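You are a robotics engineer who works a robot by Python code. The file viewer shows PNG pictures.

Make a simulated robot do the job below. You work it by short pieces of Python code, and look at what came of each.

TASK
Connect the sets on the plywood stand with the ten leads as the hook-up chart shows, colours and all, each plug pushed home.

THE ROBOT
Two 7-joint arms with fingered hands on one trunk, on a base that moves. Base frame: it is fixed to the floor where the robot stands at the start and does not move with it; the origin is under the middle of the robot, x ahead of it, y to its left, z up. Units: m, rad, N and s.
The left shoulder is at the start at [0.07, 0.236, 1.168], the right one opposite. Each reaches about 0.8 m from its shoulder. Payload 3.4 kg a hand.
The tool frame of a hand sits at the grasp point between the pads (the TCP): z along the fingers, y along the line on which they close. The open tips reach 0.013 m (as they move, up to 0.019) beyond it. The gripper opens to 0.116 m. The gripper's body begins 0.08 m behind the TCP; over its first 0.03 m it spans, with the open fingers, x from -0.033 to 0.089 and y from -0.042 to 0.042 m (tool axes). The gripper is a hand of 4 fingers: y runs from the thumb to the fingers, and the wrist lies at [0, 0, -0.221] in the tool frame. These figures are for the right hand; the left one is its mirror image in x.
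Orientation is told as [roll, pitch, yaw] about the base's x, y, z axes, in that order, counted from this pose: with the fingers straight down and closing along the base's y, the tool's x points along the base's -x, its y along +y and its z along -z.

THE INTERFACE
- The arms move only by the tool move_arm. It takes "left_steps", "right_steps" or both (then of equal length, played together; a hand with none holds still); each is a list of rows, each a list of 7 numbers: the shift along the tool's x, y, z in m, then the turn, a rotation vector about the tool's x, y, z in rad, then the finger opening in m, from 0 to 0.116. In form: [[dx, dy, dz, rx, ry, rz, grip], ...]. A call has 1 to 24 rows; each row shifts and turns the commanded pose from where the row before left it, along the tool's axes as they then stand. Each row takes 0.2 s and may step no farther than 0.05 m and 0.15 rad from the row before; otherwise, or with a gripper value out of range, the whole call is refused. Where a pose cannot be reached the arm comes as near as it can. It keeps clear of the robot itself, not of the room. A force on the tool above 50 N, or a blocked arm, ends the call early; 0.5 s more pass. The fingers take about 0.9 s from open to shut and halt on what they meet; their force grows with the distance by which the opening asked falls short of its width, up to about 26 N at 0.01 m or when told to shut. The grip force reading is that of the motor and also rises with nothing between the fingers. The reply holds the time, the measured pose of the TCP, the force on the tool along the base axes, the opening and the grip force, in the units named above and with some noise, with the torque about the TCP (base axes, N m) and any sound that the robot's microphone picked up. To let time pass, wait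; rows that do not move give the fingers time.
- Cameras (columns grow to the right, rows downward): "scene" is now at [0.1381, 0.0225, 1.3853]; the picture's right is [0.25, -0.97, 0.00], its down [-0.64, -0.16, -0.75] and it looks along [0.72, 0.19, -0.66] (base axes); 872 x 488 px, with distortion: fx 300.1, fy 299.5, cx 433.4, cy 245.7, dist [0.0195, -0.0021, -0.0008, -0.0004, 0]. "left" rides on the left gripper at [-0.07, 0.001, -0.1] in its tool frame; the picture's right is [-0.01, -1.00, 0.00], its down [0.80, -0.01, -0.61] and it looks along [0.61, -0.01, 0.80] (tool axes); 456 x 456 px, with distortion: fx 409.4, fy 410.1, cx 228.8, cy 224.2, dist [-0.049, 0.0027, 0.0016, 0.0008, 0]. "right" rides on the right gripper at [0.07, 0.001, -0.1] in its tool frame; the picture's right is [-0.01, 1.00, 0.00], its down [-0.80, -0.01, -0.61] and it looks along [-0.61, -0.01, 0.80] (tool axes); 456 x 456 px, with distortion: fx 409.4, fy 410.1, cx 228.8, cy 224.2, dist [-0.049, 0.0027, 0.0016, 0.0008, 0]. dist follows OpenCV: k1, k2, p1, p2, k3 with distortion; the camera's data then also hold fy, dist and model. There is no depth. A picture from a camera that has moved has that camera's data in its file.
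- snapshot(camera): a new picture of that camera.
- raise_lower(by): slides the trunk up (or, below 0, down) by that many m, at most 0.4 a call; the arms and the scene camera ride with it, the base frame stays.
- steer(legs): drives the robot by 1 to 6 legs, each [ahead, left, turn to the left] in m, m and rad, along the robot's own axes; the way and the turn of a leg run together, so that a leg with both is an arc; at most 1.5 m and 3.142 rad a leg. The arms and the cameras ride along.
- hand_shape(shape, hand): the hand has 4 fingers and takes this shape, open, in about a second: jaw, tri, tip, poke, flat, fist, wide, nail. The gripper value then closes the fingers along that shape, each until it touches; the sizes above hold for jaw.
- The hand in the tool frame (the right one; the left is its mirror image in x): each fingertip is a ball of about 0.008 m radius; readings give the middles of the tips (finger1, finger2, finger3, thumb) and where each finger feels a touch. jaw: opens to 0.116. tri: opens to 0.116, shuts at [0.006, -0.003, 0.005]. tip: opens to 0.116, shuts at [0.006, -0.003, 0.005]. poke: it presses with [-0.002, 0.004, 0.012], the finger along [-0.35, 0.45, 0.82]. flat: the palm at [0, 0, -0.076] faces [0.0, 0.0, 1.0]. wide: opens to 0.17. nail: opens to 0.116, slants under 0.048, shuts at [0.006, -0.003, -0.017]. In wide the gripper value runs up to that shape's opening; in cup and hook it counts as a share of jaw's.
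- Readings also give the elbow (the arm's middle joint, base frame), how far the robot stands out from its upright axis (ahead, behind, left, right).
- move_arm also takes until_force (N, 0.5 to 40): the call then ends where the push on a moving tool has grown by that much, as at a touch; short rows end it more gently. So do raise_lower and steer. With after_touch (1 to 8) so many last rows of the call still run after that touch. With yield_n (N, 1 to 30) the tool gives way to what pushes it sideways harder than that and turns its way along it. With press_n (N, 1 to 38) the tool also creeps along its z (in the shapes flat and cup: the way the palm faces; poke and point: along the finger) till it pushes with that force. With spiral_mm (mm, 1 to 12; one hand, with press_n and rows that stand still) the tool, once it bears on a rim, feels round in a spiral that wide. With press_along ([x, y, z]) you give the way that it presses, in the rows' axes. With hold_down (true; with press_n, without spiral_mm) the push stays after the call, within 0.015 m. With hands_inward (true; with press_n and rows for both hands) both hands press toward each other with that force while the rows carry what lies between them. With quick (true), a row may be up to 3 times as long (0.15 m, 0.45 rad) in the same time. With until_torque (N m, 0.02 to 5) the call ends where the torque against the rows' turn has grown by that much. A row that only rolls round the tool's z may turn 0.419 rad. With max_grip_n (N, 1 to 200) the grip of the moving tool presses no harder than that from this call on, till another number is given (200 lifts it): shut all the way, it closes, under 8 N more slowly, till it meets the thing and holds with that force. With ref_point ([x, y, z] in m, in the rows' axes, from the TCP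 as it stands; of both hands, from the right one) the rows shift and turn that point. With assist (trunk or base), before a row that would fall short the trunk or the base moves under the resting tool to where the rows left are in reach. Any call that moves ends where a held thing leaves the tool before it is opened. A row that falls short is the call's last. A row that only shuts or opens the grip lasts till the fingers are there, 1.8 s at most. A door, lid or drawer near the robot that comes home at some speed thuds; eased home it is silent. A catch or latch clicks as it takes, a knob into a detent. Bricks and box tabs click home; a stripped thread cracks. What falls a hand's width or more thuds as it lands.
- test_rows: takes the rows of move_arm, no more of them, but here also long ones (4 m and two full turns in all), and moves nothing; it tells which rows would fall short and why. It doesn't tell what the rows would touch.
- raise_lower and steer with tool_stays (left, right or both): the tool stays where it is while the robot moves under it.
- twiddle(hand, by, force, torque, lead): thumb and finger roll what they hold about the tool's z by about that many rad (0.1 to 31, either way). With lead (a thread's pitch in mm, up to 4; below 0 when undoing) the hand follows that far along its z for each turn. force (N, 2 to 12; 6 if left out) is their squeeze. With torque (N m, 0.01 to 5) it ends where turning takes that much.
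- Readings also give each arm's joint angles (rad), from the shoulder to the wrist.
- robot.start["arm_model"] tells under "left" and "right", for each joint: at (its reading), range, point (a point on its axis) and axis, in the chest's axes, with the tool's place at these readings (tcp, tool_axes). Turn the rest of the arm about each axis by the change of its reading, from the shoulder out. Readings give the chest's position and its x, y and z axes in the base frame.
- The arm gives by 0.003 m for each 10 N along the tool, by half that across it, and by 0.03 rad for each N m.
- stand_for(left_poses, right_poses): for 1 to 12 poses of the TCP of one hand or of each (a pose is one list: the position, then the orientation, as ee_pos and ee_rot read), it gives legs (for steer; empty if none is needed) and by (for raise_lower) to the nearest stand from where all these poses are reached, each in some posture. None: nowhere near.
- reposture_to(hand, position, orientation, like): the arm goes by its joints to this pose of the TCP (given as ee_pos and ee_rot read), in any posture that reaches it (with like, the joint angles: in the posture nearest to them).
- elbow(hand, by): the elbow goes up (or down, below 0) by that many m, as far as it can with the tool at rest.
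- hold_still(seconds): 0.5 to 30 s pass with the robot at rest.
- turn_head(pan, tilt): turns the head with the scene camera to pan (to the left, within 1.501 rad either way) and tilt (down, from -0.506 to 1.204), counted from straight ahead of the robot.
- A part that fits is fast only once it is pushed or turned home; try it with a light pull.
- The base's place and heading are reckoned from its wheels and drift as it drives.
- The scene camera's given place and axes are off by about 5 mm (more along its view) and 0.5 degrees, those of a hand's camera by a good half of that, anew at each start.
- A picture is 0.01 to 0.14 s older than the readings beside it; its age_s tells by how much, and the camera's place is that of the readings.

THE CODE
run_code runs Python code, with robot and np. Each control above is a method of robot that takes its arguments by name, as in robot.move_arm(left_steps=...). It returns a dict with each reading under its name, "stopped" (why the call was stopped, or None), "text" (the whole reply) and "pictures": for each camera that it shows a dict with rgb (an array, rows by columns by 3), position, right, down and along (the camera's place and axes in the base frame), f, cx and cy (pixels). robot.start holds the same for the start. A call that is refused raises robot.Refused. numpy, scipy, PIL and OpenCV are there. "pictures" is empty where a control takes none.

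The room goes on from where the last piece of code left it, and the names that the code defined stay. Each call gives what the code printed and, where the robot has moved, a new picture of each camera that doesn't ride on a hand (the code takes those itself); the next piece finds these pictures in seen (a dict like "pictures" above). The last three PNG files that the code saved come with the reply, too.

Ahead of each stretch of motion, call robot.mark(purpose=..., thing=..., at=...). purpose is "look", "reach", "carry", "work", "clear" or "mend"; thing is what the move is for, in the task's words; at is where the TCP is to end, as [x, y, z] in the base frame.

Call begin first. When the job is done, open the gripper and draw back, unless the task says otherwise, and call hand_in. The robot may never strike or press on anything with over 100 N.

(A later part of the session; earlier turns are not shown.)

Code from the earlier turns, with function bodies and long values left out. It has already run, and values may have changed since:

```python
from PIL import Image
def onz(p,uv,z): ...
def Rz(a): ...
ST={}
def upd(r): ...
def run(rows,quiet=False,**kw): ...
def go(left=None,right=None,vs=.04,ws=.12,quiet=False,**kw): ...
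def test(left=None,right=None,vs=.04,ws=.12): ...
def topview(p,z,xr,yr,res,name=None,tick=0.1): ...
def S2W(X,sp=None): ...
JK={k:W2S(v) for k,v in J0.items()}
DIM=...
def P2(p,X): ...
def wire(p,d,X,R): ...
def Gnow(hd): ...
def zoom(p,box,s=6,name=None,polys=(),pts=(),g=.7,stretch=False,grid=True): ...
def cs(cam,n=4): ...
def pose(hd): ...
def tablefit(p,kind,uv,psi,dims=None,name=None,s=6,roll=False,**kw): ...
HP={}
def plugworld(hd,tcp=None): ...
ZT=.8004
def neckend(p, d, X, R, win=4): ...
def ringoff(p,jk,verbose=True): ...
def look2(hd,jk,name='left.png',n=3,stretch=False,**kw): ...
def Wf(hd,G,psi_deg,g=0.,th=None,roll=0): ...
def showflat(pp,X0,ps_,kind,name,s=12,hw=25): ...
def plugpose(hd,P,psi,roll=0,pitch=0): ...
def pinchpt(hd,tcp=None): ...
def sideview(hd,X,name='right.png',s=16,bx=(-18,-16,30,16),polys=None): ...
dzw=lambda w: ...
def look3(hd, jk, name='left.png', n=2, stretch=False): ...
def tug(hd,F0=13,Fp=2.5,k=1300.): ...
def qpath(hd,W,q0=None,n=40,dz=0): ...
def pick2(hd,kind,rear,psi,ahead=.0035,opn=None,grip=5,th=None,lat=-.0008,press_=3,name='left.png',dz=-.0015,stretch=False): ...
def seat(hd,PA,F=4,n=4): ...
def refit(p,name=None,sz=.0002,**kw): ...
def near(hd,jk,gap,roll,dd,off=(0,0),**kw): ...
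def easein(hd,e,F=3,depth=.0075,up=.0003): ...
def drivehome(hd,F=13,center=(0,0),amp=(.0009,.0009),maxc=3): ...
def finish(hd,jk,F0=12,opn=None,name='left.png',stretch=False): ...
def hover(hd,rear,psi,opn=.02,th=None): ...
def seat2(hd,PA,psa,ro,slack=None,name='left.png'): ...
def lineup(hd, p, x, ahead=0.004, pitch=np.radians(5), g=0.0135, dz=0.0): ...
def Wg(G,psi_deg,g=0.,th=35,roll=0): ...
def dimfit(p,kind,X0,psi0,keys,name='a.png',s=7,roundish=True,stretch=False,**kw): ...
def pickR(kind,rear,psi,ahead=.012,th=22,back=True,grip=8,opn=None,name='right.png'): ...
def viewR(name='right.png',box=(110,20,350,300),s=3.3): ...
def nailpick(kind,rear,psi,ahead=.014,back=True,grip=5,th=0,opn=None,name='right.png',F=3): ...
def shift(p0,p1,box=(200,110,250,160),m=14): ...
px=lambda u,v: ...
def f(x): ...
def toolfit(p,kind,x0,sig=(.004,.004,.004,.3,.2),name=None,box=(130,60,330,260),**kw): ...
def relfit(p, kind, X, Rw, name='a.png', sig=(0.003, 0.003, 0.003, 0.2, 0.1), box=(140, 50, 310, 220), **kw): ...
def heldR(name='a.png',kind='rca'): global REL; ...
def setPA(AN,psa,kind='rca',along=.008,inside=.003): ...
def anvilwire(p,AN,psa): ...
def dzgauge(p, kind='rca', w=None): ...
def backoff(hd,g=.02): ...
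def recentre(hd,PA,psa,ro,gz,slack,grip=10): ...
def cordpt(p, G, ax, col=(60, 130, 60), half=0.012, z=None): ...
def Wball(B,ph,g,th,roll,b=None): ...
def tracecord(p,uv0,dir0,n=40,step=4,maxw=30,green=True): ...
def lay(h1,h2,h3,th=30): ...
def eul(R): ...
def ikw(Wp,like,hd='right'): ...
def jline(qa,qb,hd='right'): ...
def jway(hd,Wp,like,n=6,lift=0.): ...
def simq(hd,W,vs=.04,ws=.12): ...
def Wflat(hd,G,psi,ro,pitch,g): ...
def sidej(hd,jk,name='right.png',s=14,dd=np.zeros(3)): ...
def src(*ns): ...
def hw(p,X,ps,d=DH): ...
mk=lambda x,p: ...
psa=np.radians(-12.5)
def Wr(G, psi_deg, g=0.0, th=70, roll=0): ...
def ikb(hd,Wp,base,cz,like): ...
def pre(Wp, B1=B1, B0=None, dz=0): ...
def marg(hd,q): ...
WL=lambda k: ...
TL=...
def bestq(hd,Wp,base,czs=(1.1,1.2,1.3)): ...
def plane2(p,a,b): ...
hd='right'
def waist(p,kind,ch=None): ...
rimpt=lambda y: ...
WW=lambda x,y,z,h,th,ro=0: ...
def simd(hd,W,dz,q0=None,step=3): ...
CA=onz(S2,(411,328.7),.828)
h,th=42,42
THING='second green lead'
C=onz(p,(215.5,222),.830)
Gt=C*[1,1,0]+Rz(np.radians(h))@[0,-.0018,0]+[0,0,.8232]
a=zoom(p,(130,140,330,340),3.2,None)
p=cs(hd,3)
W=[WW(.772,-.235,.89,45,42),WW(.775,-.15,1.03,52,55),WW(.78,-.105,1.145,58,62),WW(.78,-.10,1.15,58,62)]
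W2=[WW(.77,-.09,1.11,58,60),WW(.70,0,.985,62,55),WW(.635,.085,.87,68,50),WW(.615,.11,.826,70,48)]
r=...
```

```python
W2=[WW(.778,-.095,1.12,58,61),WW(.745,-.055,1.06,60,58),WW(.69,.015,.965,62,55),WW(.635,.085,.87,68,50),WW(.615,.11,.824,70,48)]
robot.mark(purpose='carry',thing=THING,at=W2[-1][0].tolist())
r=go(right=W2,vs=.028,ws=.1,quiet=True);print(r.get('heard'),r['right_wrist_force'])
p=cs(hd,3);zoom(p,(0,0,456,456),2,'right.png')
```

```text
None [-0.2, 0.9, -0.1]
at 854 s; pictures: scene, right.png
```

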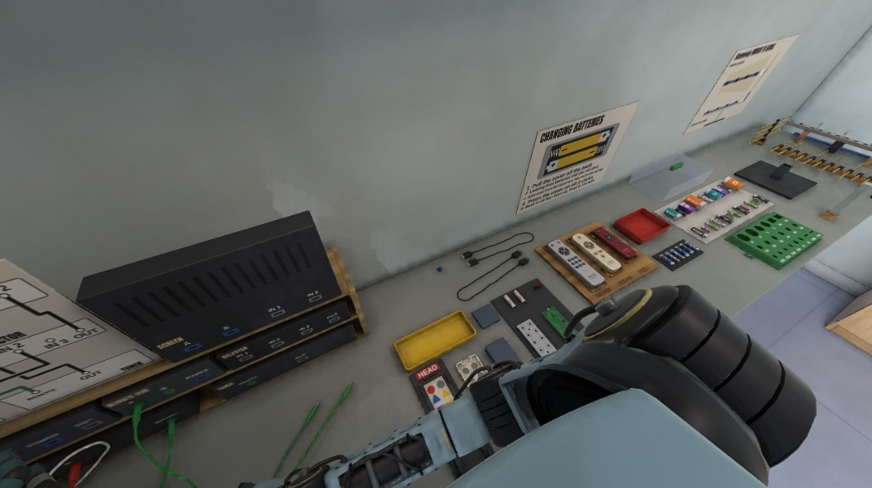

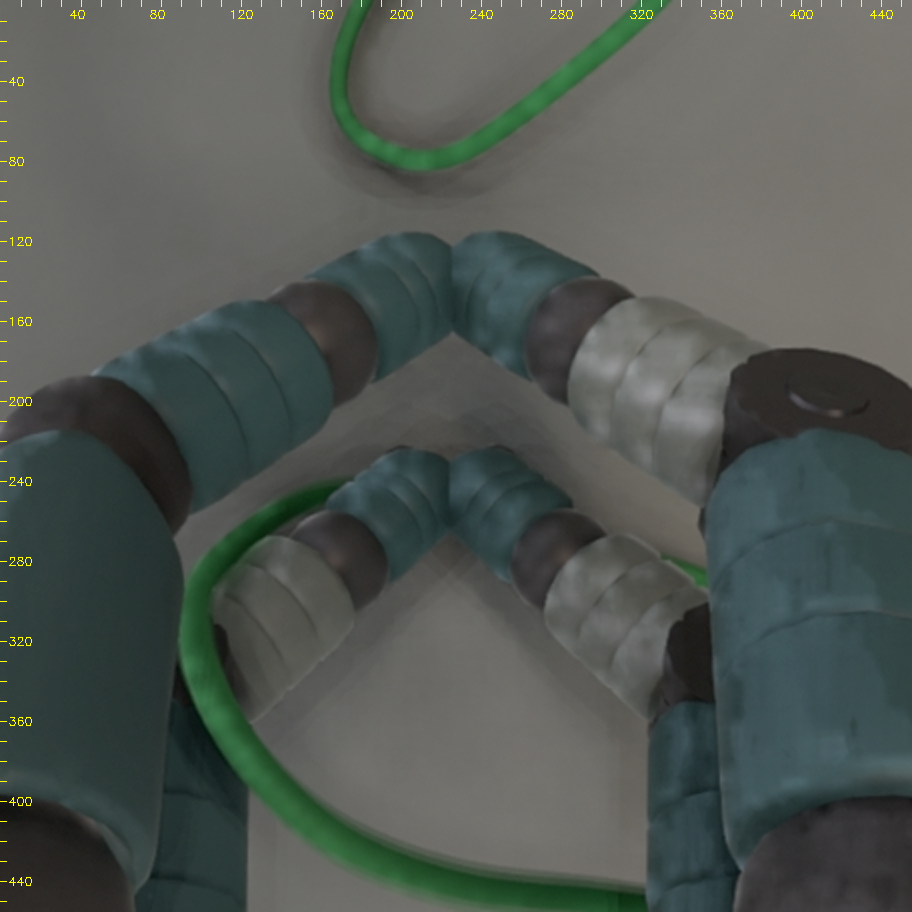

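```python
W=[Wf(hd,[.615,.11,.83],70,.07,44),Wf(hd,[.612,.085,.875],70,.085,36),Wf(hd,[.63,.05,.93],70,.08,42)]
robot.mark(purpose='clear',thing=THING,at=W[-1][0].tolist())
r=go(right=W,vs=.02,ws=.1,quiet=True);print(r.get('heard'),r['right_wrist_force'])
p=cs(hd,3);zoom(p,(0,0,456,456),2,'right.png')
b=np.array(ST['robot x, y, heading'])
for nm,Wp in[('pick',Wf('left',[.73,-.09,.808],-50,th=70)),('anvil',TL['anvil']),('tuRem',WL('tuRem')),('hubB',WL('hubB'))]:
    for cz in(1.32,1.25): m,_,q=bestq('left',Wp,b,(cz,));print(nm,cz,'%.2f'%m,np.round(q,2))
```

```text
None [0.1, -0.1, 0.4]
pick 1.32 0.47 [ 0.85  0.43 -2.1   1.34 -1.77 -0.53 -1.92]
pick 1.25 0.74 [ 0.8   0.65 -1.82  1.67 -1.64 -0.27 -2.22]
anvil 1.32 0.70 [ 0.62  0.92 -1.82  1.   -1.86 -0.93 -1.7 ]
anvil 1.25 0.95 [ 0.59  1.2  -1.61  1.4  -1.91 -0.75 -1.8 ]
tuRem 1.32 0.39 [ 0.42  0.52 -1.37  1.34 -1.14 -0.78 -2.61]
tuRem 1.25 0.12 [ 0.44  0.66 -1.3   1.66 -0.91 -0.82 -2.89]
hubB 1.32 0.23 [ 0.44  0.93 -1.21  1.76 -0.9  -0.65 -2.77]
hubB 1.25 0.02 [ 0.52  1.06 -1.18  1.99 -0.62 -0.7  -2.98]
at 857 s; pictures: scene, right.png
```

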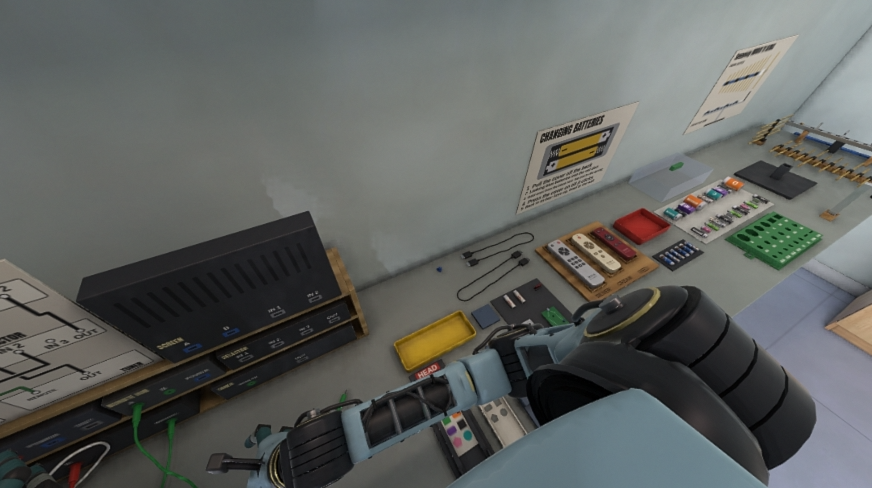

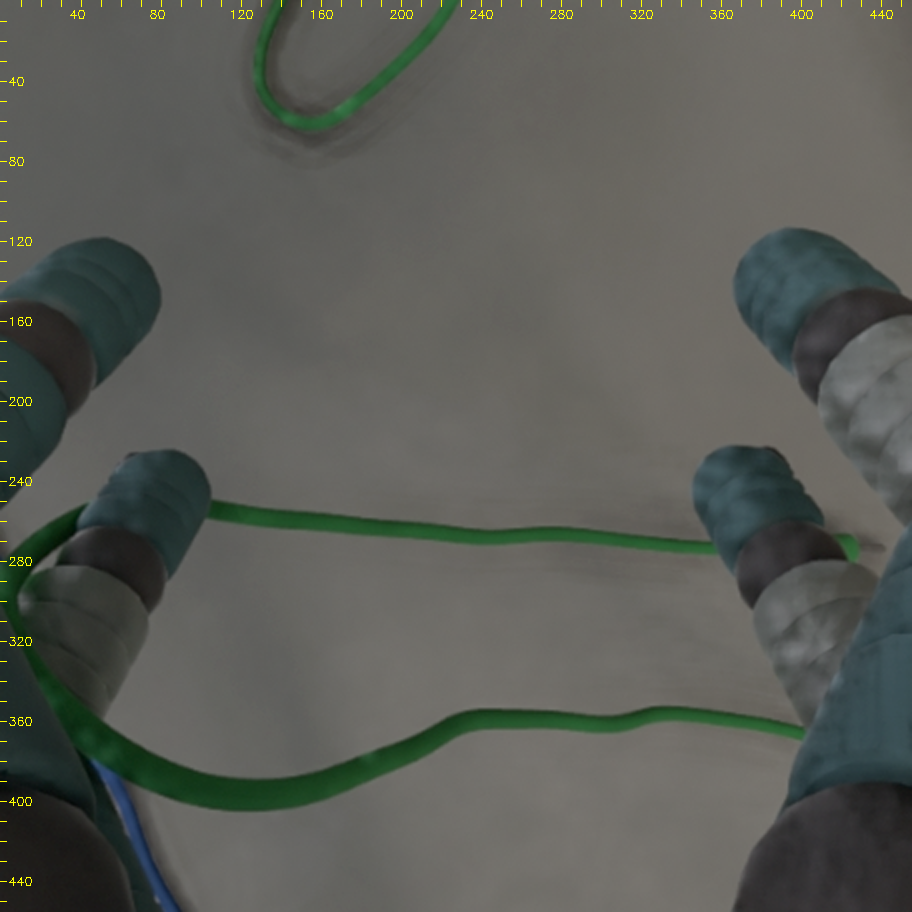

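```python
W=[Wf(hd,[.625,.075,.90],75,.11,25),Wf(hd,[.63,.075,.89],82,.112,4)]
r=test(right=W,vs=.03);simd(hd,W,0)
if 'every row' in r['text']:
    r=go(right=W,vs=.03,ws=.12,quiet=True);print(r.get('heard'),r['right_wrist_force'])
    p=cs(hd,3);zoom(p,(0,0,456,456),2,'right.png')
```

```text
7 rows: every row is in reach
right fingertips at the last pose, as now bent (base frame): [[0.681, 0.105, 0.893], [0.676, 0.068, 0.891], [0.581, 0.081, 0.891], [0.586, 0.118, 0.895]]
[0.625 0.075 0.9  ] [ 0.51  0.03 -1.28  1.62  0.37 -1.31  1.87] 0.000 [ 0.6  -0.3   1.09]
[0.63  0.075 0.89 ] [ 0.67 -0.25 -1.28  1.17  0.56 -1.54  1.67] 0.000 [ 0.6  -0.23  1.13]
None [0.1, 0.5, 0.7]
at 859 s; pictures: scene, right.png
```

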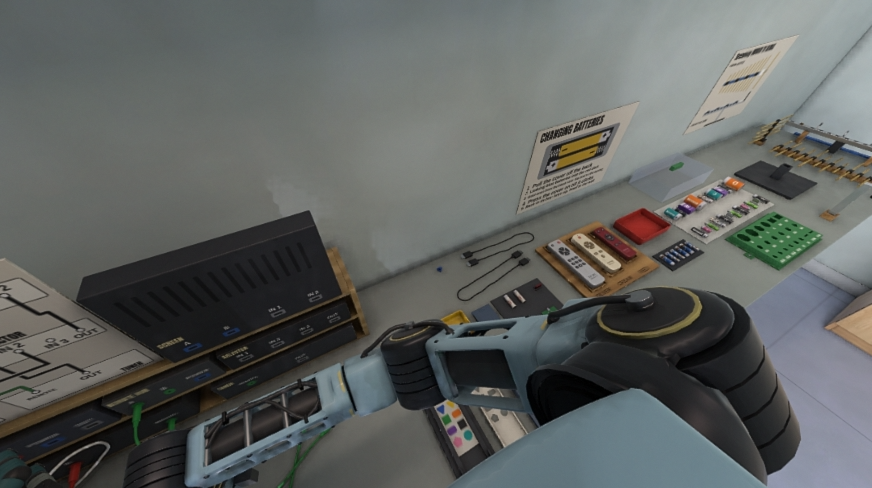

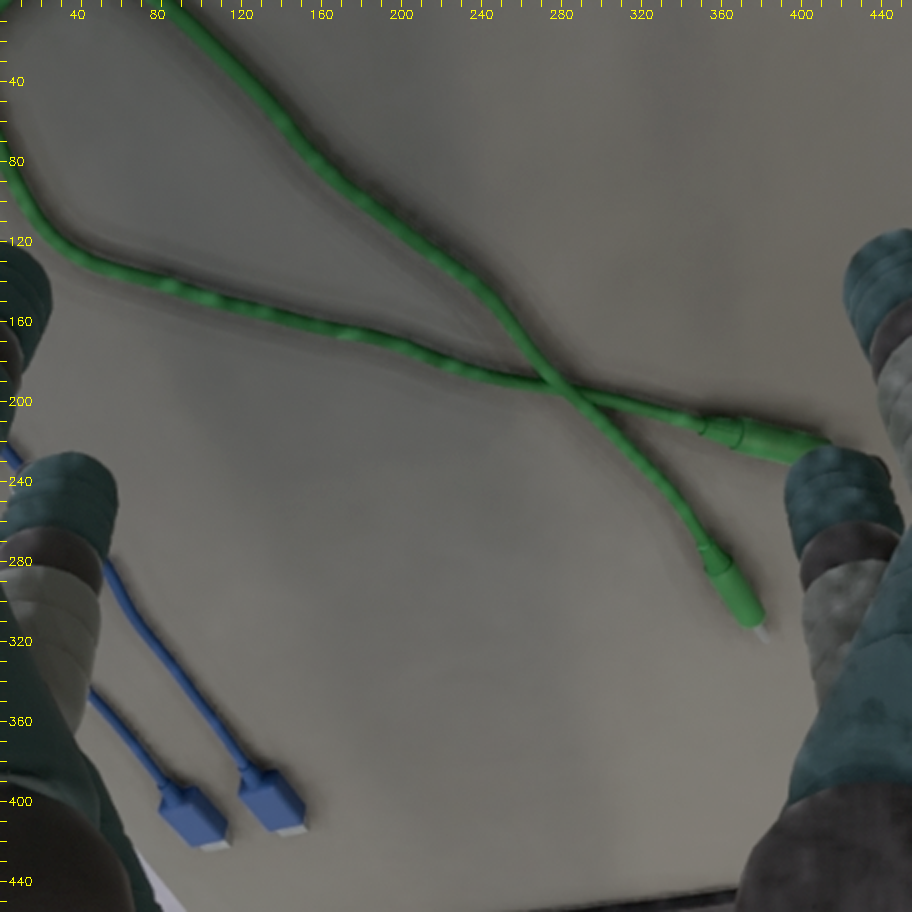

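```python
XB,pB=tablefit(p,'green',(357,279),np.radians(-68),wins=(5,4,3,2,1.5))
XA,pA=tablefit(p,'green',(368,216),np.radians(-25),wins=(5,4,3,2,1.5))
zoom(p,(320,180,440,340),6,'a.png',wire(p,DIM['green'],XA,Rz(pA))+wire(p,DIM['green'],XB,Rz(pB)))
SIDE3=Wf('right',[.785,-.215,.925],82,.05,95)
WR=[Wf('right',[.66,.02,.95],80,.08,30),Wf('right',[.75,-.13,.96],80,.05,70),SIDE3]
simd('right',WR,0);r=test(right=WR,ws=.14)
Wh=hover('left',XB,pB,opn=.0175,th=70)
WLf=[Wf('left',[.70,.17,.98],-20,.0175,72),Wf('left',Wh[0]+[-.005,.03,.025],np.degrees(pB)+8,.0175,72),Wh]
simd('left',WLf,0);r=test(left=WLf)
```

```text
edges 54 med 0.20 outl 0.07 bias -0.03; green rear [ 0.6981 -0.0266  0.8053] psi -64.2
edges 54 med 0.35 outl 0.09 bias 0.79; green rear [0.7036 0.0212 0.8053] psi -17.8
[0.66 0.02 0.95] [ 0.62  0.33 -1.26  1.94  0.58 -1.27  1.82] 0.000 [ 0.65 -0.38  1.11]
[ 0.75 -0.13  0.96] [ 1.25  1.1  -2.17  1.98  1.08  0.35  1.47] 0.000 [ 0.66 -0.55  1.26]
[ 0.785 -0.215  0.925] [ 0.99  0.9  -2.26  1.29  0.86  1.31  1.75] 0.000 [ 0.67 -0.51  1.21]
13 rows: every row is in reach
right fingertips at the last pose, as now bent (base frame): [[0.845, -0.226, 0.961], [0.845, -0.223, 0.923], [0.72, -0.205, 0.924], [0.719, -0.208, 0.962]]
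[0.7  0.17 0.98] [ 0.63  1.42 -1.54  2.1  -1.54 -0.43 -2.14] 0.000 [0.31 0.36 1.27]
[0.691 0.008 0.875] [ 0.88  0.87 -1.94  1.62 -2.51 -0.49 -1.38] 0.000 [0.43 0.32 1.19]
[ 0.695 -0.019  0.83 ] [ 0.92  0.66 -2.06  1.37 -2.6  -0.59 -1.26] 0.000 [0.47 0.28 1.17]
13 rows: left hand would fall short: row 11, 12, 13 (row 11: the arm would meet the other arm; short by 0.01 m and 0.035 rad; the last pose is in reach with the trunk moved by 0.05 m; with assist the robot looks for a place from which the rows are in reach)
left fingertips at the last pose, as now bent (base frame): [[0.716, -0.023, 0.866], [0.71, -0.011, 0.83], [0.678, -0.027, 0.83], [0.683, -0.038, 0.866]]
at 859 s; pictures: scene, a.png
```

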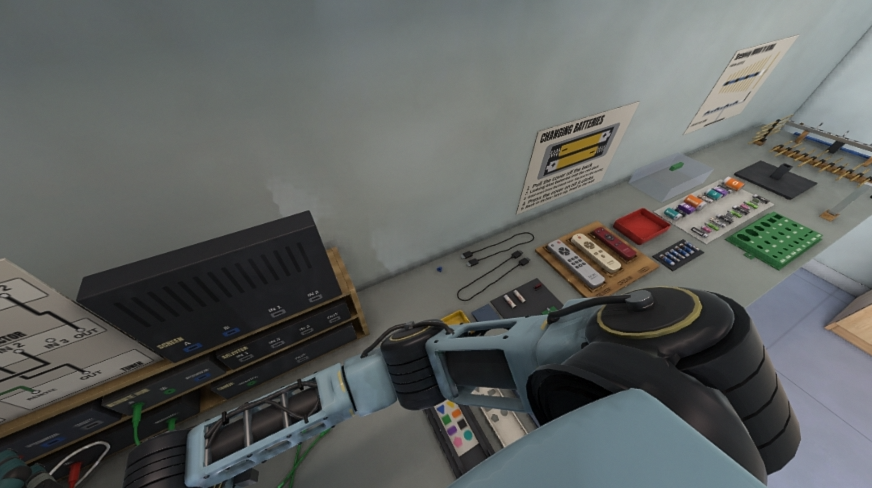

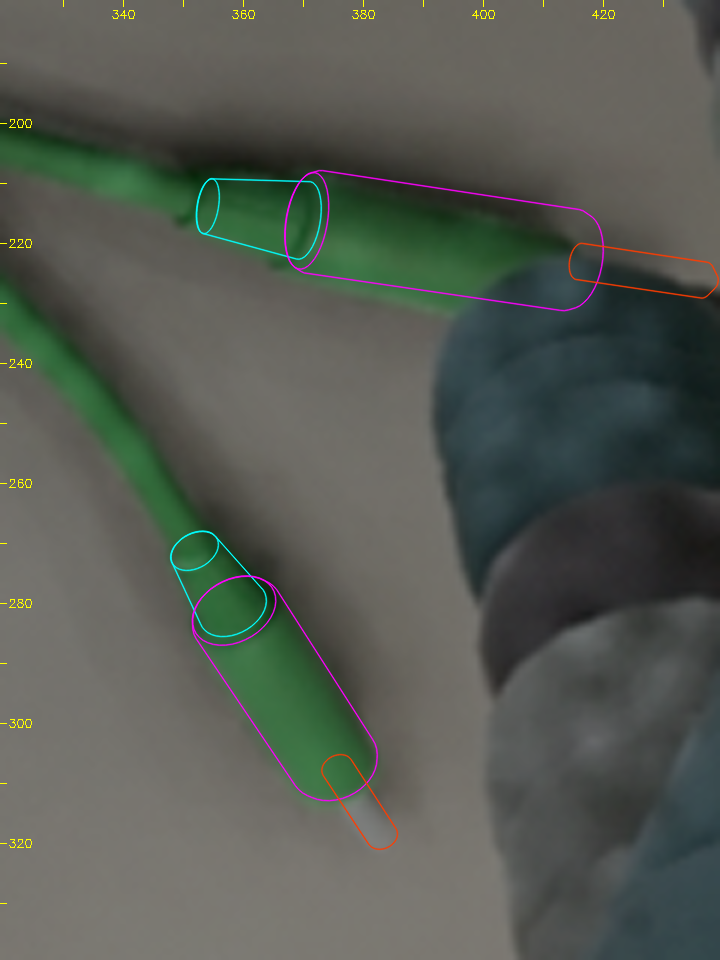

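```python
hd='left';THING='second green lead, first plug';XA=np.array([.7025,.0197,ZT+.0049]);pA=np.radians(-21)
Wh=hover('left',XA,pA,opn=.0175,th=70);o,R=pose('left')
WLf=[(o+[-.003,-.005,-.02],R,.0175),Wf('left',[.70,.17,.95],-10,.0175,72),Wh]
simd('left',WLf,0);r=test(left=WLf,right=WR,ws=.14)
if 'every row' in r['text']:
    robot.mark(purpose='reach',thing=THING,at=Wh[0].tolist())
    r=go(left=WLf,right=WR,ws=.14)
    p=cs(hd,4);X1,p1=tablefit(p,'green',P2(p,XA)[0],pA,name='left.png',wins=(12,9,7,5,3,2,1.5))
    B=cs('right',4);zoom(B,(0,0,456,456),2,'right.png',pts=[(P2(B,S2W(JK[k]))[0],(255,0,255)) for k in('tuRem','hubB')])
```

```text
[0.707 0.254 1.059] [ 0.7   1.57 -1.46  2.38 -0.62 -0.82 -2.76] 0.000 [0.29 0.36 1.3 ]
[0.7  0.17 0.95] [ 0.57  1.31 -1.58  2.07 -1.23 -0.64 -2.44] 0.000 [0.32 0.35 1.24]
[0.695 0.023 0.83 ] [ 0.46  0.79 -1.68  1.67 -1.36 -0.67 -2.51] 0.000 [0.38 0.28 1.13]
15 rows: every row is in reach
left fingertips at the last pose, as now bent (base frame): [[0.713, 0.036, 0.865], [0.701, 0.04, 0.829], [0.688, 0.007, 0.83], [0.7, 0.002, 0.865]]
right fingertips at the last pose, as now bent (base frame): [[0.845, -0.226, 0.961], [0.846, -0.223, 0.923], [0.72, -0.205, 0.924], [0.719, -0.208, 0.962]]
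t=863.8 stopped=None
 l p=[0.696, 0.0238, 0.8479] e=[0.007, -1.22, -0.369] F=[0.7, -0.4, 0.4] gap=0.0168 gf=0.0 elb=[0.3818, 0.284, 1.1319] q=[0.46, 0.79, -1.68, 1.67, -1.38, -0.68, -2.5]
 r p=[0.7818, -0.2209, 0.9438] e=[-3.093, 1.481, 1.477] F=[-0.4, 0.3, -0.2] gap=0.0498 gf=0.0 elb=[0.6586, -0.5252, 1.2014] q=[0.9, 0.95, -2.11, 1.31, 0.77, 1.25, 1.78]
  >> left joints allow a turn about the tool's z of: [0.524, -5.411] | right joints allow a turn about the tool's z of: [1.222, -5.061]
edges 122 med 0.33 outl 0.04 bias -0.34; green rear [0.7008 0.0206 0.8053] psi -22.9
at 864 s; pictures: scene, left.png, right.png
```

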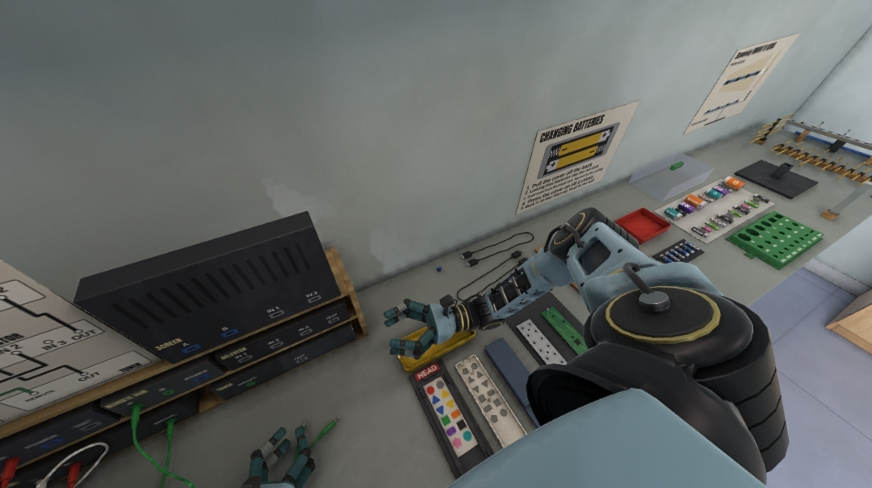

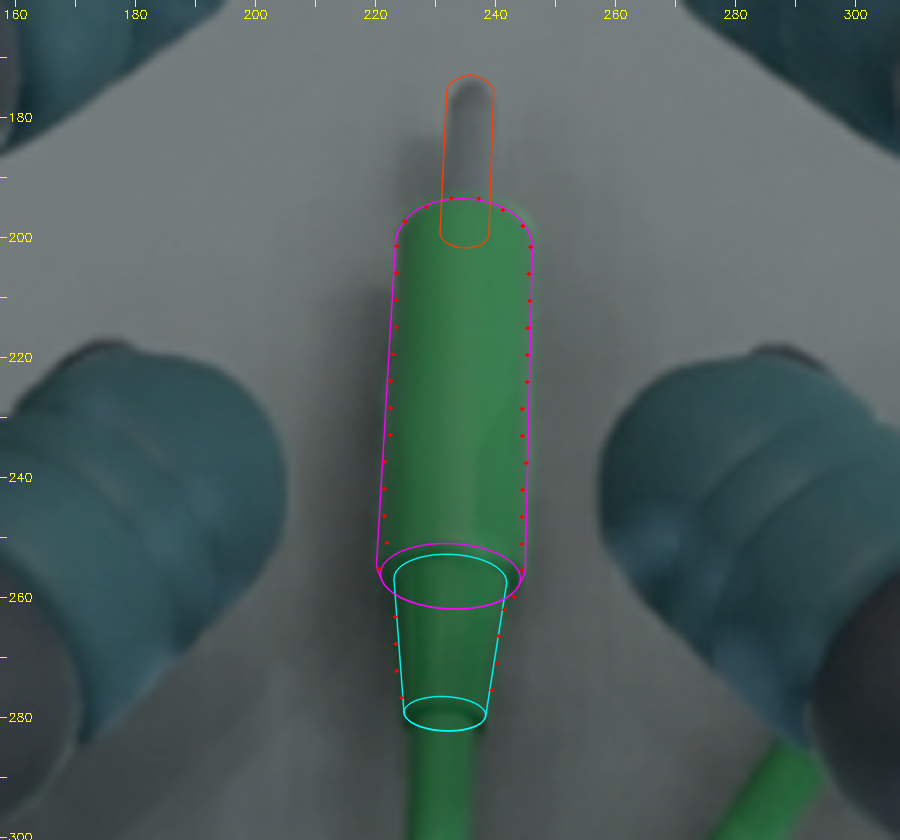

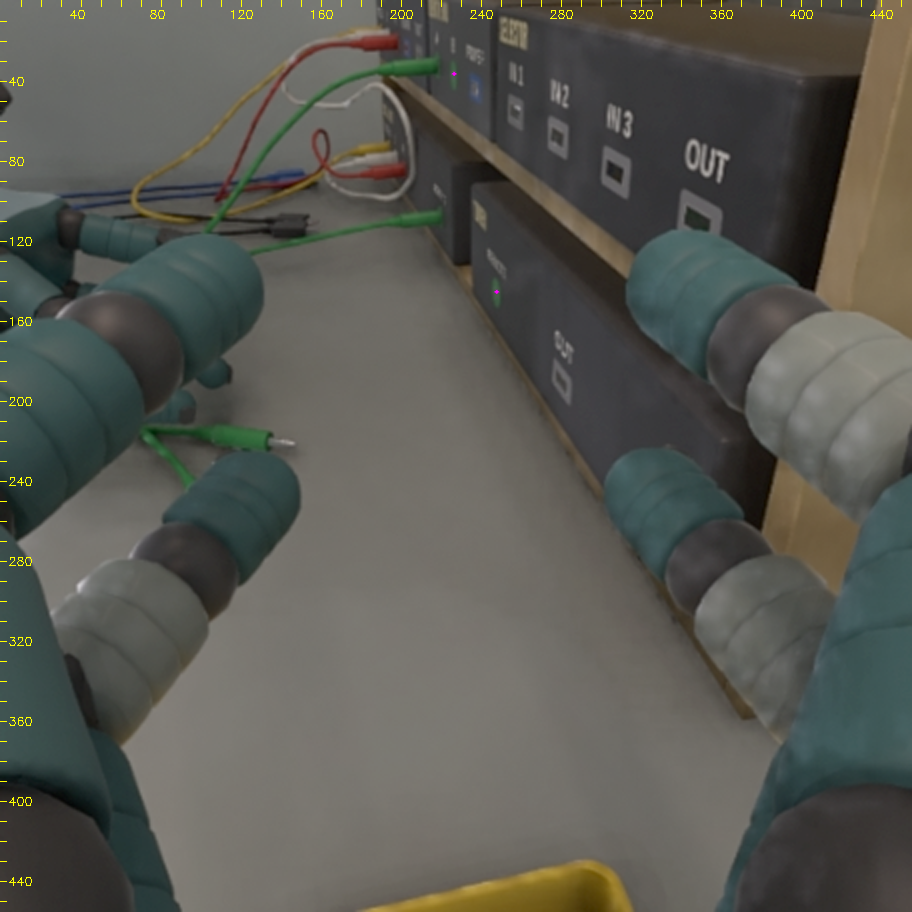

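```python
zoom(p,(0,0,456,456),2,'a.png')
XB,pB=tablefit(p,'green',P2(p,XB)[0],pB,wins=(7,5,3,2,1.5)) if P2(p,XB)[0,0]<440 else (XB,pB)
print(XB,np.degrees(pB))
p=pick2(hd,'green',X1,p1,ahead=.005,th=np.radians(71),press_=4.5,grip=4,opn=.0145,dz=-.003)
dz=dzgauge(p,'green')
```

```text
edges 42 med 0.44 outl 0.00 bias 0.09; green rear [ 0.6969 -0.0266  0.8053] psi -66.6
[ 0.6969 -0.0266  0.8053] -66.57394492869103
off [-1.3  1.7  0. ] G [0.7051 0.0181 0.8085] [-0.7, -0.7, 1.0] [None, [0.0204, 0.0052, 0.005], [0.0206, -0.0039, 0.0056], None] [[-0.0185, 0.0072, 0.0063], [0.0187, 0.0106, 0.0049], [0.0195, -0.0096, 0.0043], [-0.0192, -0.0036, 0.0059]] 867.0
neck 3.375 -0.240; edges 101 med 0.45 outl 0.14 bias 0.07; left green ahead,left,dz mm [ 4.62  0.48 -2.61] ypr [-1.9 -1.4  0. ]
waist 18.2 half-gap 10.10 -> dz -0.2 touch [None, [0.0204, 0.0052, 0.005], [0.0206, -0.0039, 0.0056], None]
at 867 s; pictures: scene, a.png, left.png
```

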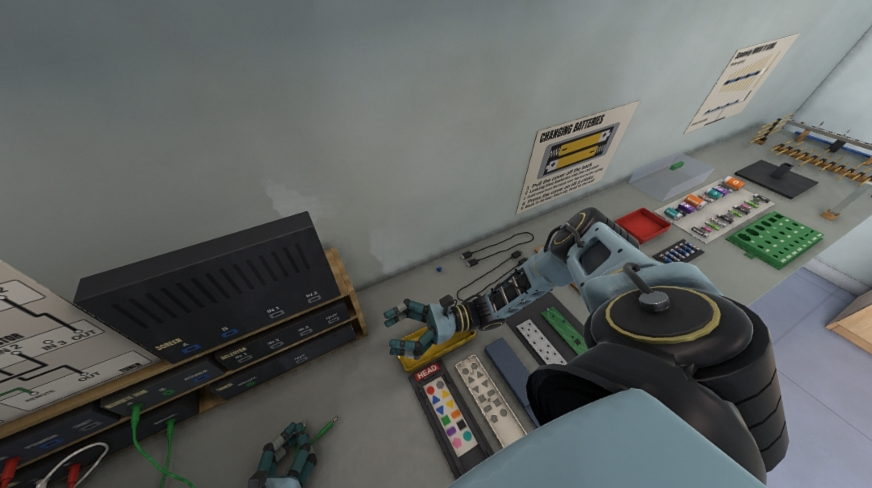

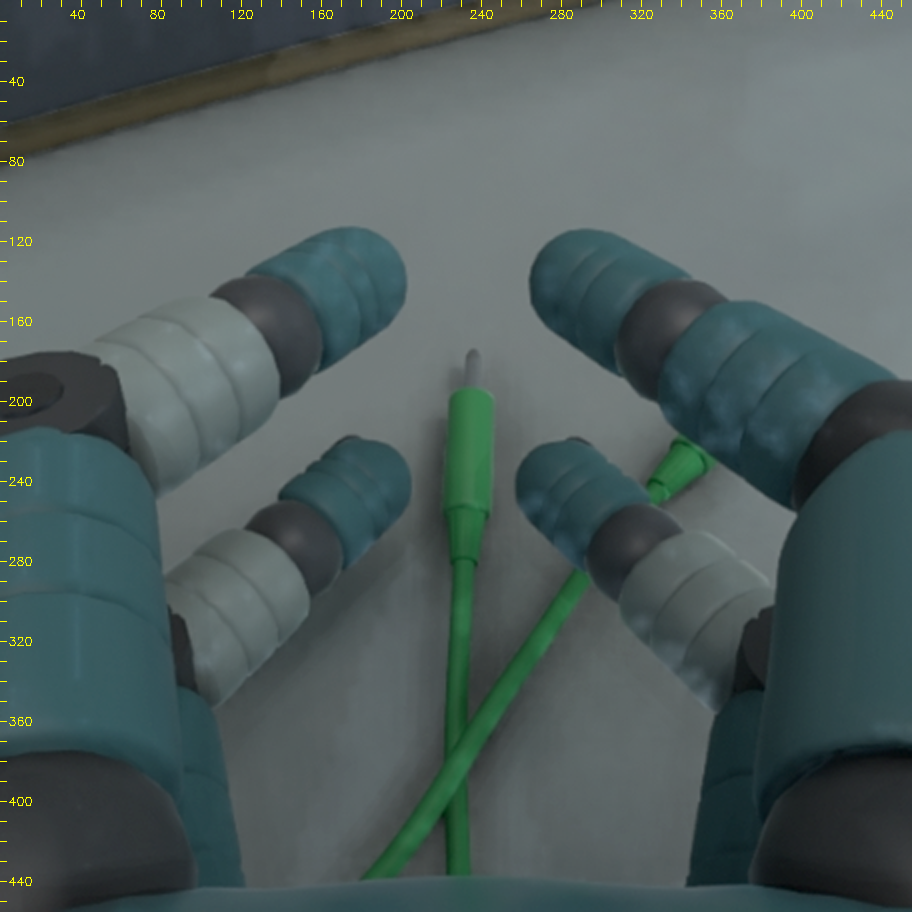

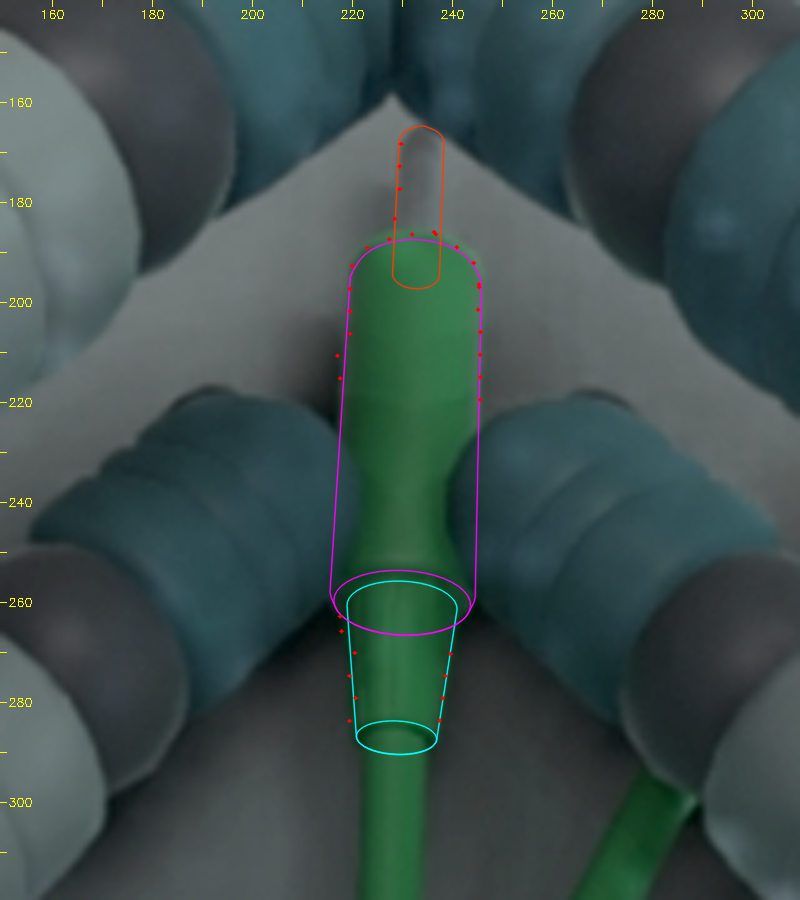

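```python
pB=np.radians(-65);PA=XB*[1,1,0]+Rz(pB)@[.011,0,0]+[0,0,ZT+.0147];o,R=pose(hd)
W=[(o+[0,-.002,.012],R,0.),plugpose(hd,PA+[.002,.02,.008],np.radians(-48))+(0.,),plugpose(hd,PA+[0,0,.004],pB)+(0.,)]
r=test(left=W,vs=.02,ws=.12);robot.mark(purpose='carry',thing=THING,at=W[-1][0].tolist())
r=go(left=W,vs=.02,ws=.12,quiet=True);print(Gnow(hd),r['left_wrist_force'],r.get('left_touch'),np.round((PA-pinchpt(hd))*1e3,1),np.round(r['left_joint angles'],2))
p=cs(hd,3);dzgauge(p,'green')
im=zoom(p,(120,140,340,456),3.3,'left.png',wire(p,DIM['green'],XB,Rz(pB)),stretch=True)
B=cs('right',6);c=P2(B,Gnow(hd))[0];zoom(B,(c[0]-40,c[1]-30,c[0]+50,c[1]+30),10,'right.png',wire(B,DIM['green'],XB,Rz(pB)))
```

```text
8 rows: every row is in reach
left fingertips at the last pose, as now bent (base frame): [[0.713, -0.044, 0.856], [0.711, -0.03, 0.82], [0.692, -0.04, 0.82], [0.704, -0.049, 0.856]]
[ 0.7013 -0.0348  0.8196] [0.1, -1.0, -0.5] [None, [0.0204, 0.0057, 0.0061], [0.02, -0.0043, 0.0062], None] [-0.1 -2.1 -1.8] [ 0.98  0.54 -2.23  1.3  -2.31 -0.67 -1.44]
waist 15.0 half-gap 10.05 -> dz -1.6 touch [None, [0.0204, 0.0057, 0.0061], [0.02, -0.0043, 0.0062], None]
at 869 s; pictures: scene, left.png, right.png
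```

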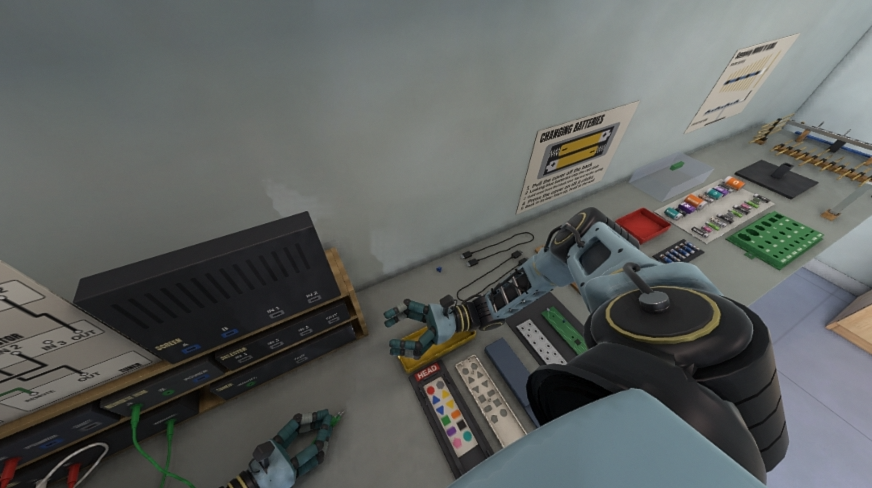

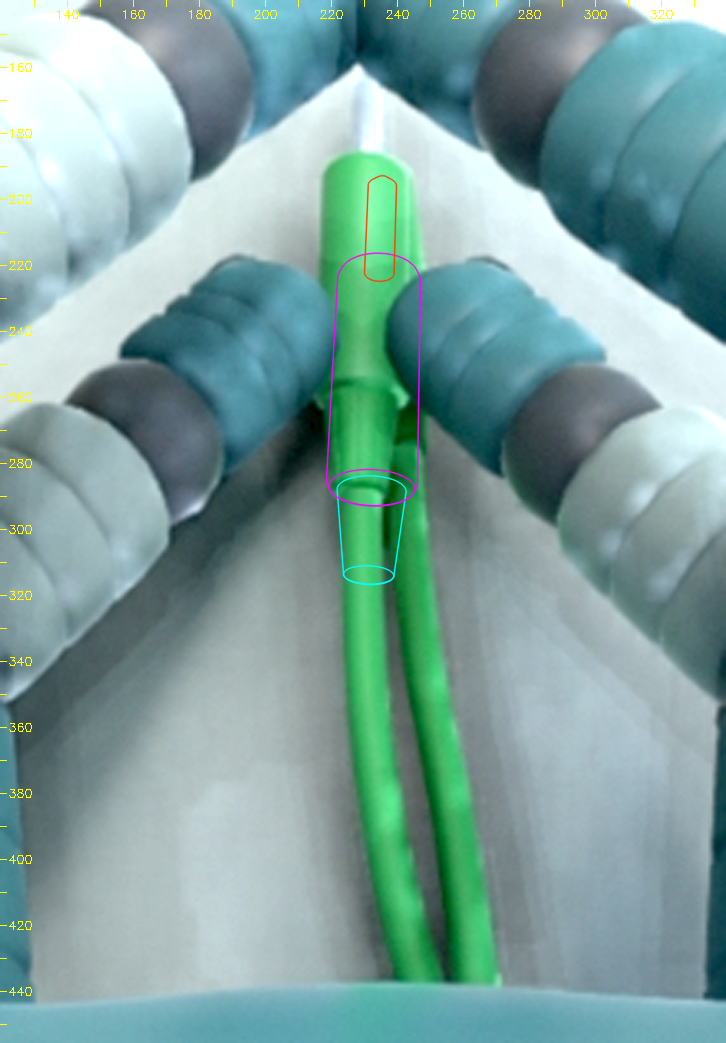

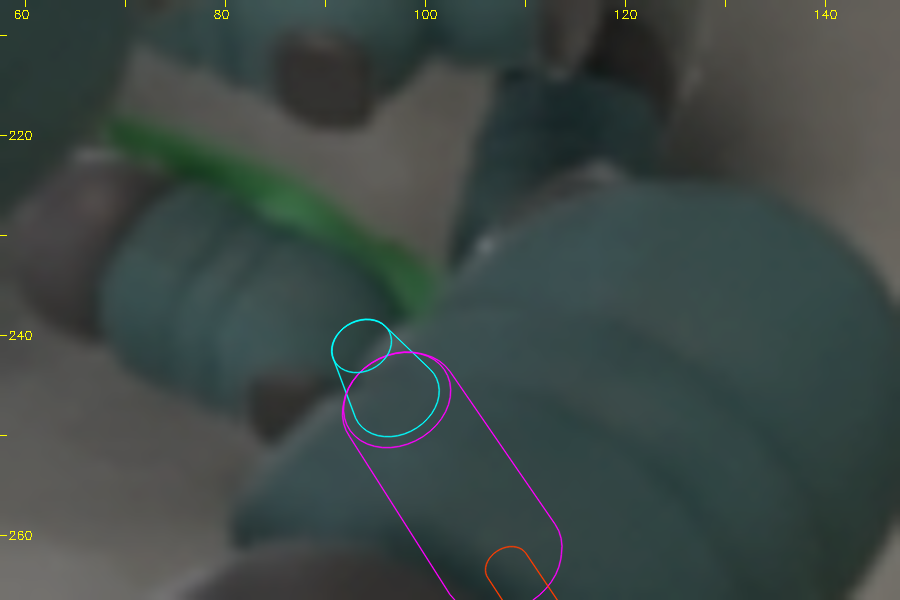

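```python
N0=onz(p,(240.5,274),ZT+.0049);N1=onz(p,(245,320),ZT+.004);E=onz(p,(248,222),ZT+.0049);print(N0,N1,np.degrees(np.arctan2(*(N0-N1)[1::-1])),E)
pB=np.radians(-61);XB=N0+Rz(pB)@[.0095,0,0]
a=zoom(p,(180,160,290,330),5,None,wire(p,DIM['green'],XB,Rz(pB)),stretch=True)
PA=XB*[1,1,0]+Rz(pB)@[.010,0,0]+[0,0,ZT+.0147];print((PA-pinchpt(hd))@Rz(pB))
r=go(left=[plugpose(hd,PA+[0,0,.002],pB)+(0.,)],vs=.01,ws=.06,quiet=True);print(Gnow(hd),r['left_wrist_force'],np.round((PA-pinchpt(hd))@Rz(pB)*1e3,1))
p=cs(hd,3);dzgauge(p,'green')
Image.fromarray(np.hstack([a,zoom(p,(180,160,290,330),5,None,wire(p,DIM['green'],XB,Rz(pB)),stretch=True)])).save('left.png')
```

```text
[ 0.6967 -0.033   0.8053] [ 0.6878 -0.0185  0.8044] -58.513642837057894 [ 0.7041 -0.0546  0.8053]
[ 0.0157 -0.0036 -0.0018]
[ 0.7064 -0.0525  0.8215] [0.0, -0.6, -0.7] [-2.2  0.5 -3.8]
waist 14.8 half-gap 10.05 -> dz -1.8 touch [None, [0.0214, 0.0043, 0.0066], [0.0214, -0.0046, 0.0062], None]
at 871 s; pictures: scene, left.png
```

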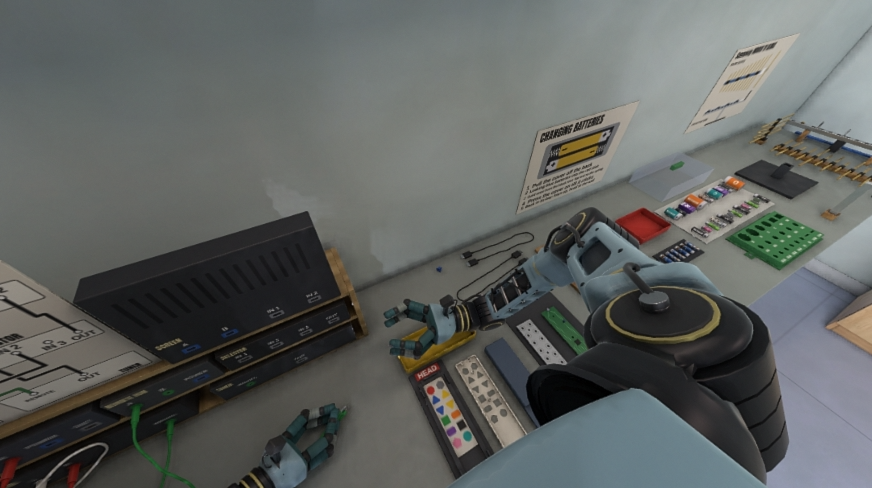

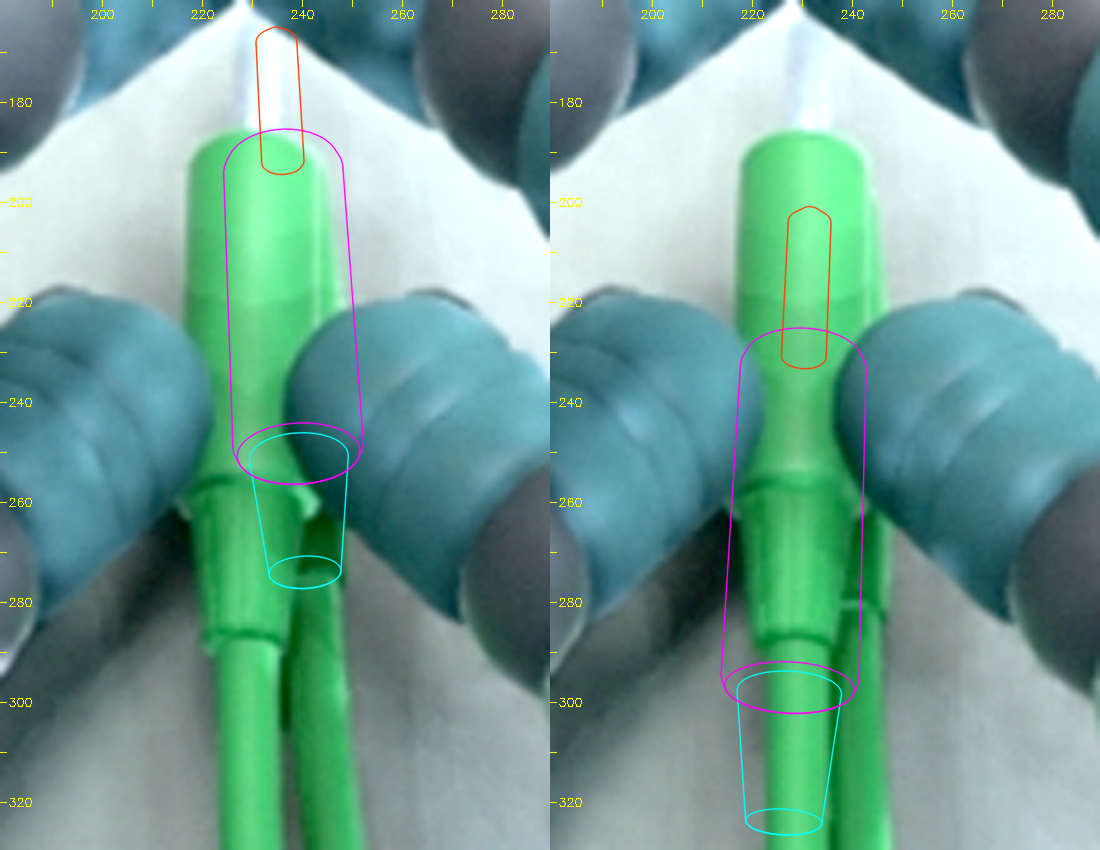

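```python
AN=np.array([.7130,.3467,.8056]);ro=np.radians(14);hp=np.radians(-8)
PA=setPA(AN,psa,'green',along=.011,inside=.0038);o,R=pose(hd)
W=[plugpose(hd,[.712,.0,.823],np.radians(-50))+(0.,),plugpose(hd,[.68,.10,.828],np.radians(-35),ro*.3)+(0.,),plugpose(hd,[.645,.21,.835],np.radians(-25),ro*.6)+(0.,),plugpose(hd,[.685,.315,.83],np.radians(-12),ro)+(0.,),plugpose(hd,PA+[0,0,.004],hp,ro)+(0.,)]
r=test(left=W,vs=.036,ws=.12);robot.mark(purpose='carry',thing=THING,at=W[-1][0].tolist())
r=go(left=W,vs=.036,ws=.12,quiet=True,max_grip_n=3.5);print(Gnow(hd),r['left_wrist_force'],r.get('left_touch'),np.round((PA-pinchpt(hd))*1e3,1))
p=cs(hd,2);dzgauge(p,'green')
im=zoom(p,(110,130,350,400),3.6,'left.png',hw(p,AN,psa)+wire(p,DIM['green'],*plugworld(hd,p['tcp'])[:2]),stretch=True)
```

```text
14 rows: every row is in reach
left fingertips at the last pose, as now bent (base frame): [[0.735, 0.337, 0.858], [0.723, 0.351, 0.824], [0.721, 0.331, 0.82], [0.733, 0.326, 0.856]]
[0.7219 0.3392 0.8225] [0.1, -0.3, 0.3] None [ 0.4 -1.8 -4.5]
waist 6.6 half-gap 6.90 -> dz 0.7 touch [None, [0.0214, 0.0043, 0.0066], [0.0214, -0.0046, 0.0062], None]
at 874 s; pictures: scene, left.png
```

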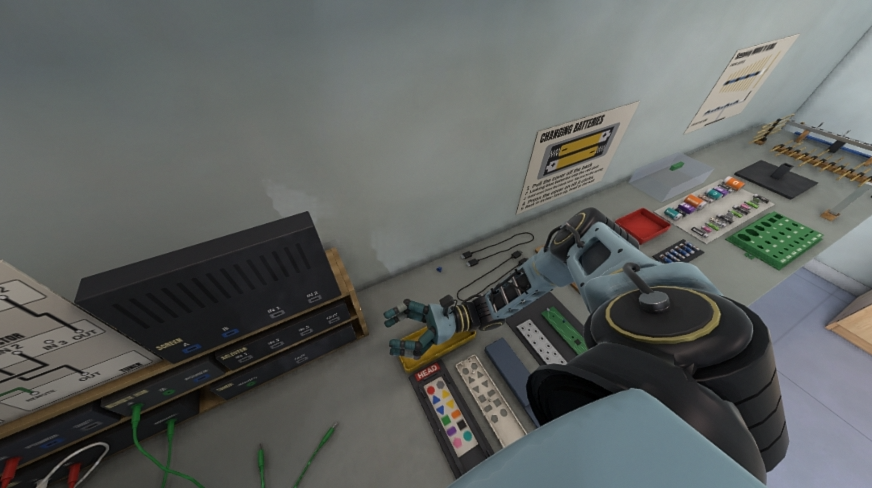

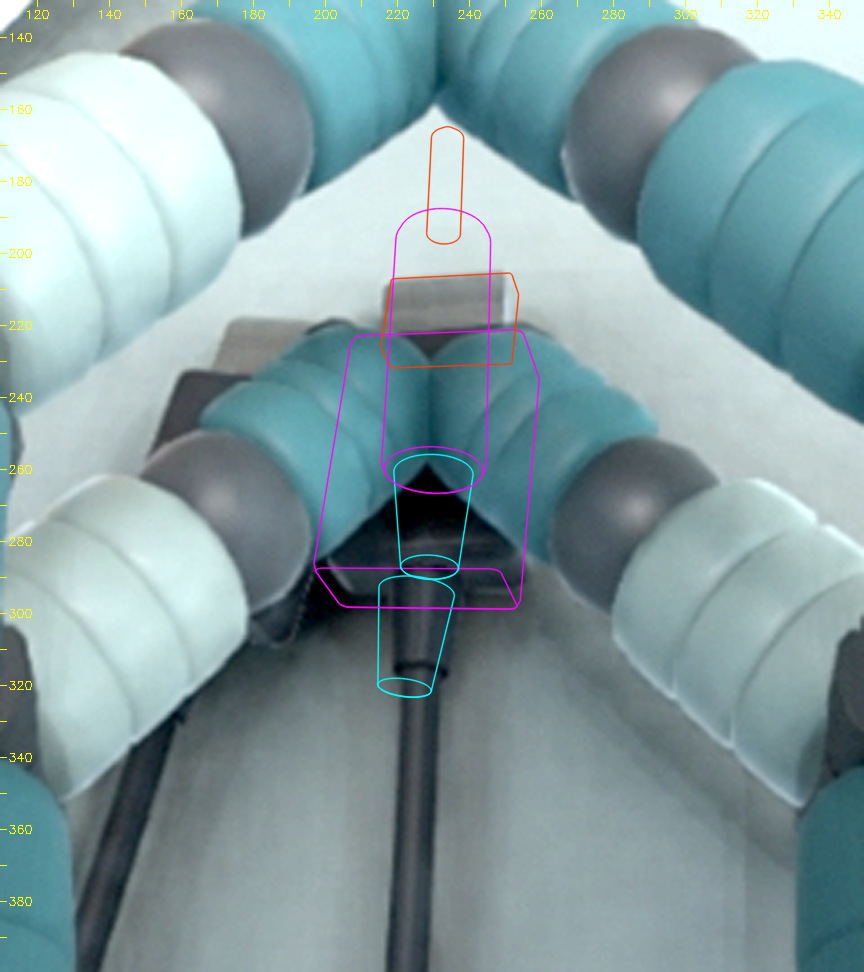

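```python
HP.pop(hd,None);ST['left_touch']=None
p=cs(hd,8);DIM['hdmi'].update(W=.0097,L=.027,Lr=.0095,r0=.0034,r1=.0025,wp=.0068,hp=.0023,Lp=.008)
d_,Xa,pa=dimfit(p,'hdmi',AN+[.001,0,0],psa,['L','W','Lr','r0','r1','wp','Lp'],name='left.png',stretch=True)
robot.mark(purpose='look',thing=THING,at=pose(hd)[0].tolist())
r=upd(robot.turn_head(pan=0.,tilt=1.05))
S=cs('scene',12);topview(S,ZT+.004,(.42,.88),(-.2,.56),.0006,'a.png',tick=.05)
```

```text
edges 110 med 0.19 outl 0.08 bias -0.09; [0.7146 0.3466 0.8056] -11.109870575872169 {'L': np.float64(26.79), 'W': np.float64(9.02), 'H': 5.2, 'r0': np.float64(2.18), 'r1': np.float64(1.58), 'Lr': np.float64(9.44), 'wp': np.float64(6.59), 'hp': 2.3, 'Lp': np.float64(8.64)}
at 875 s; pictures: scene, left.png, a.png
```

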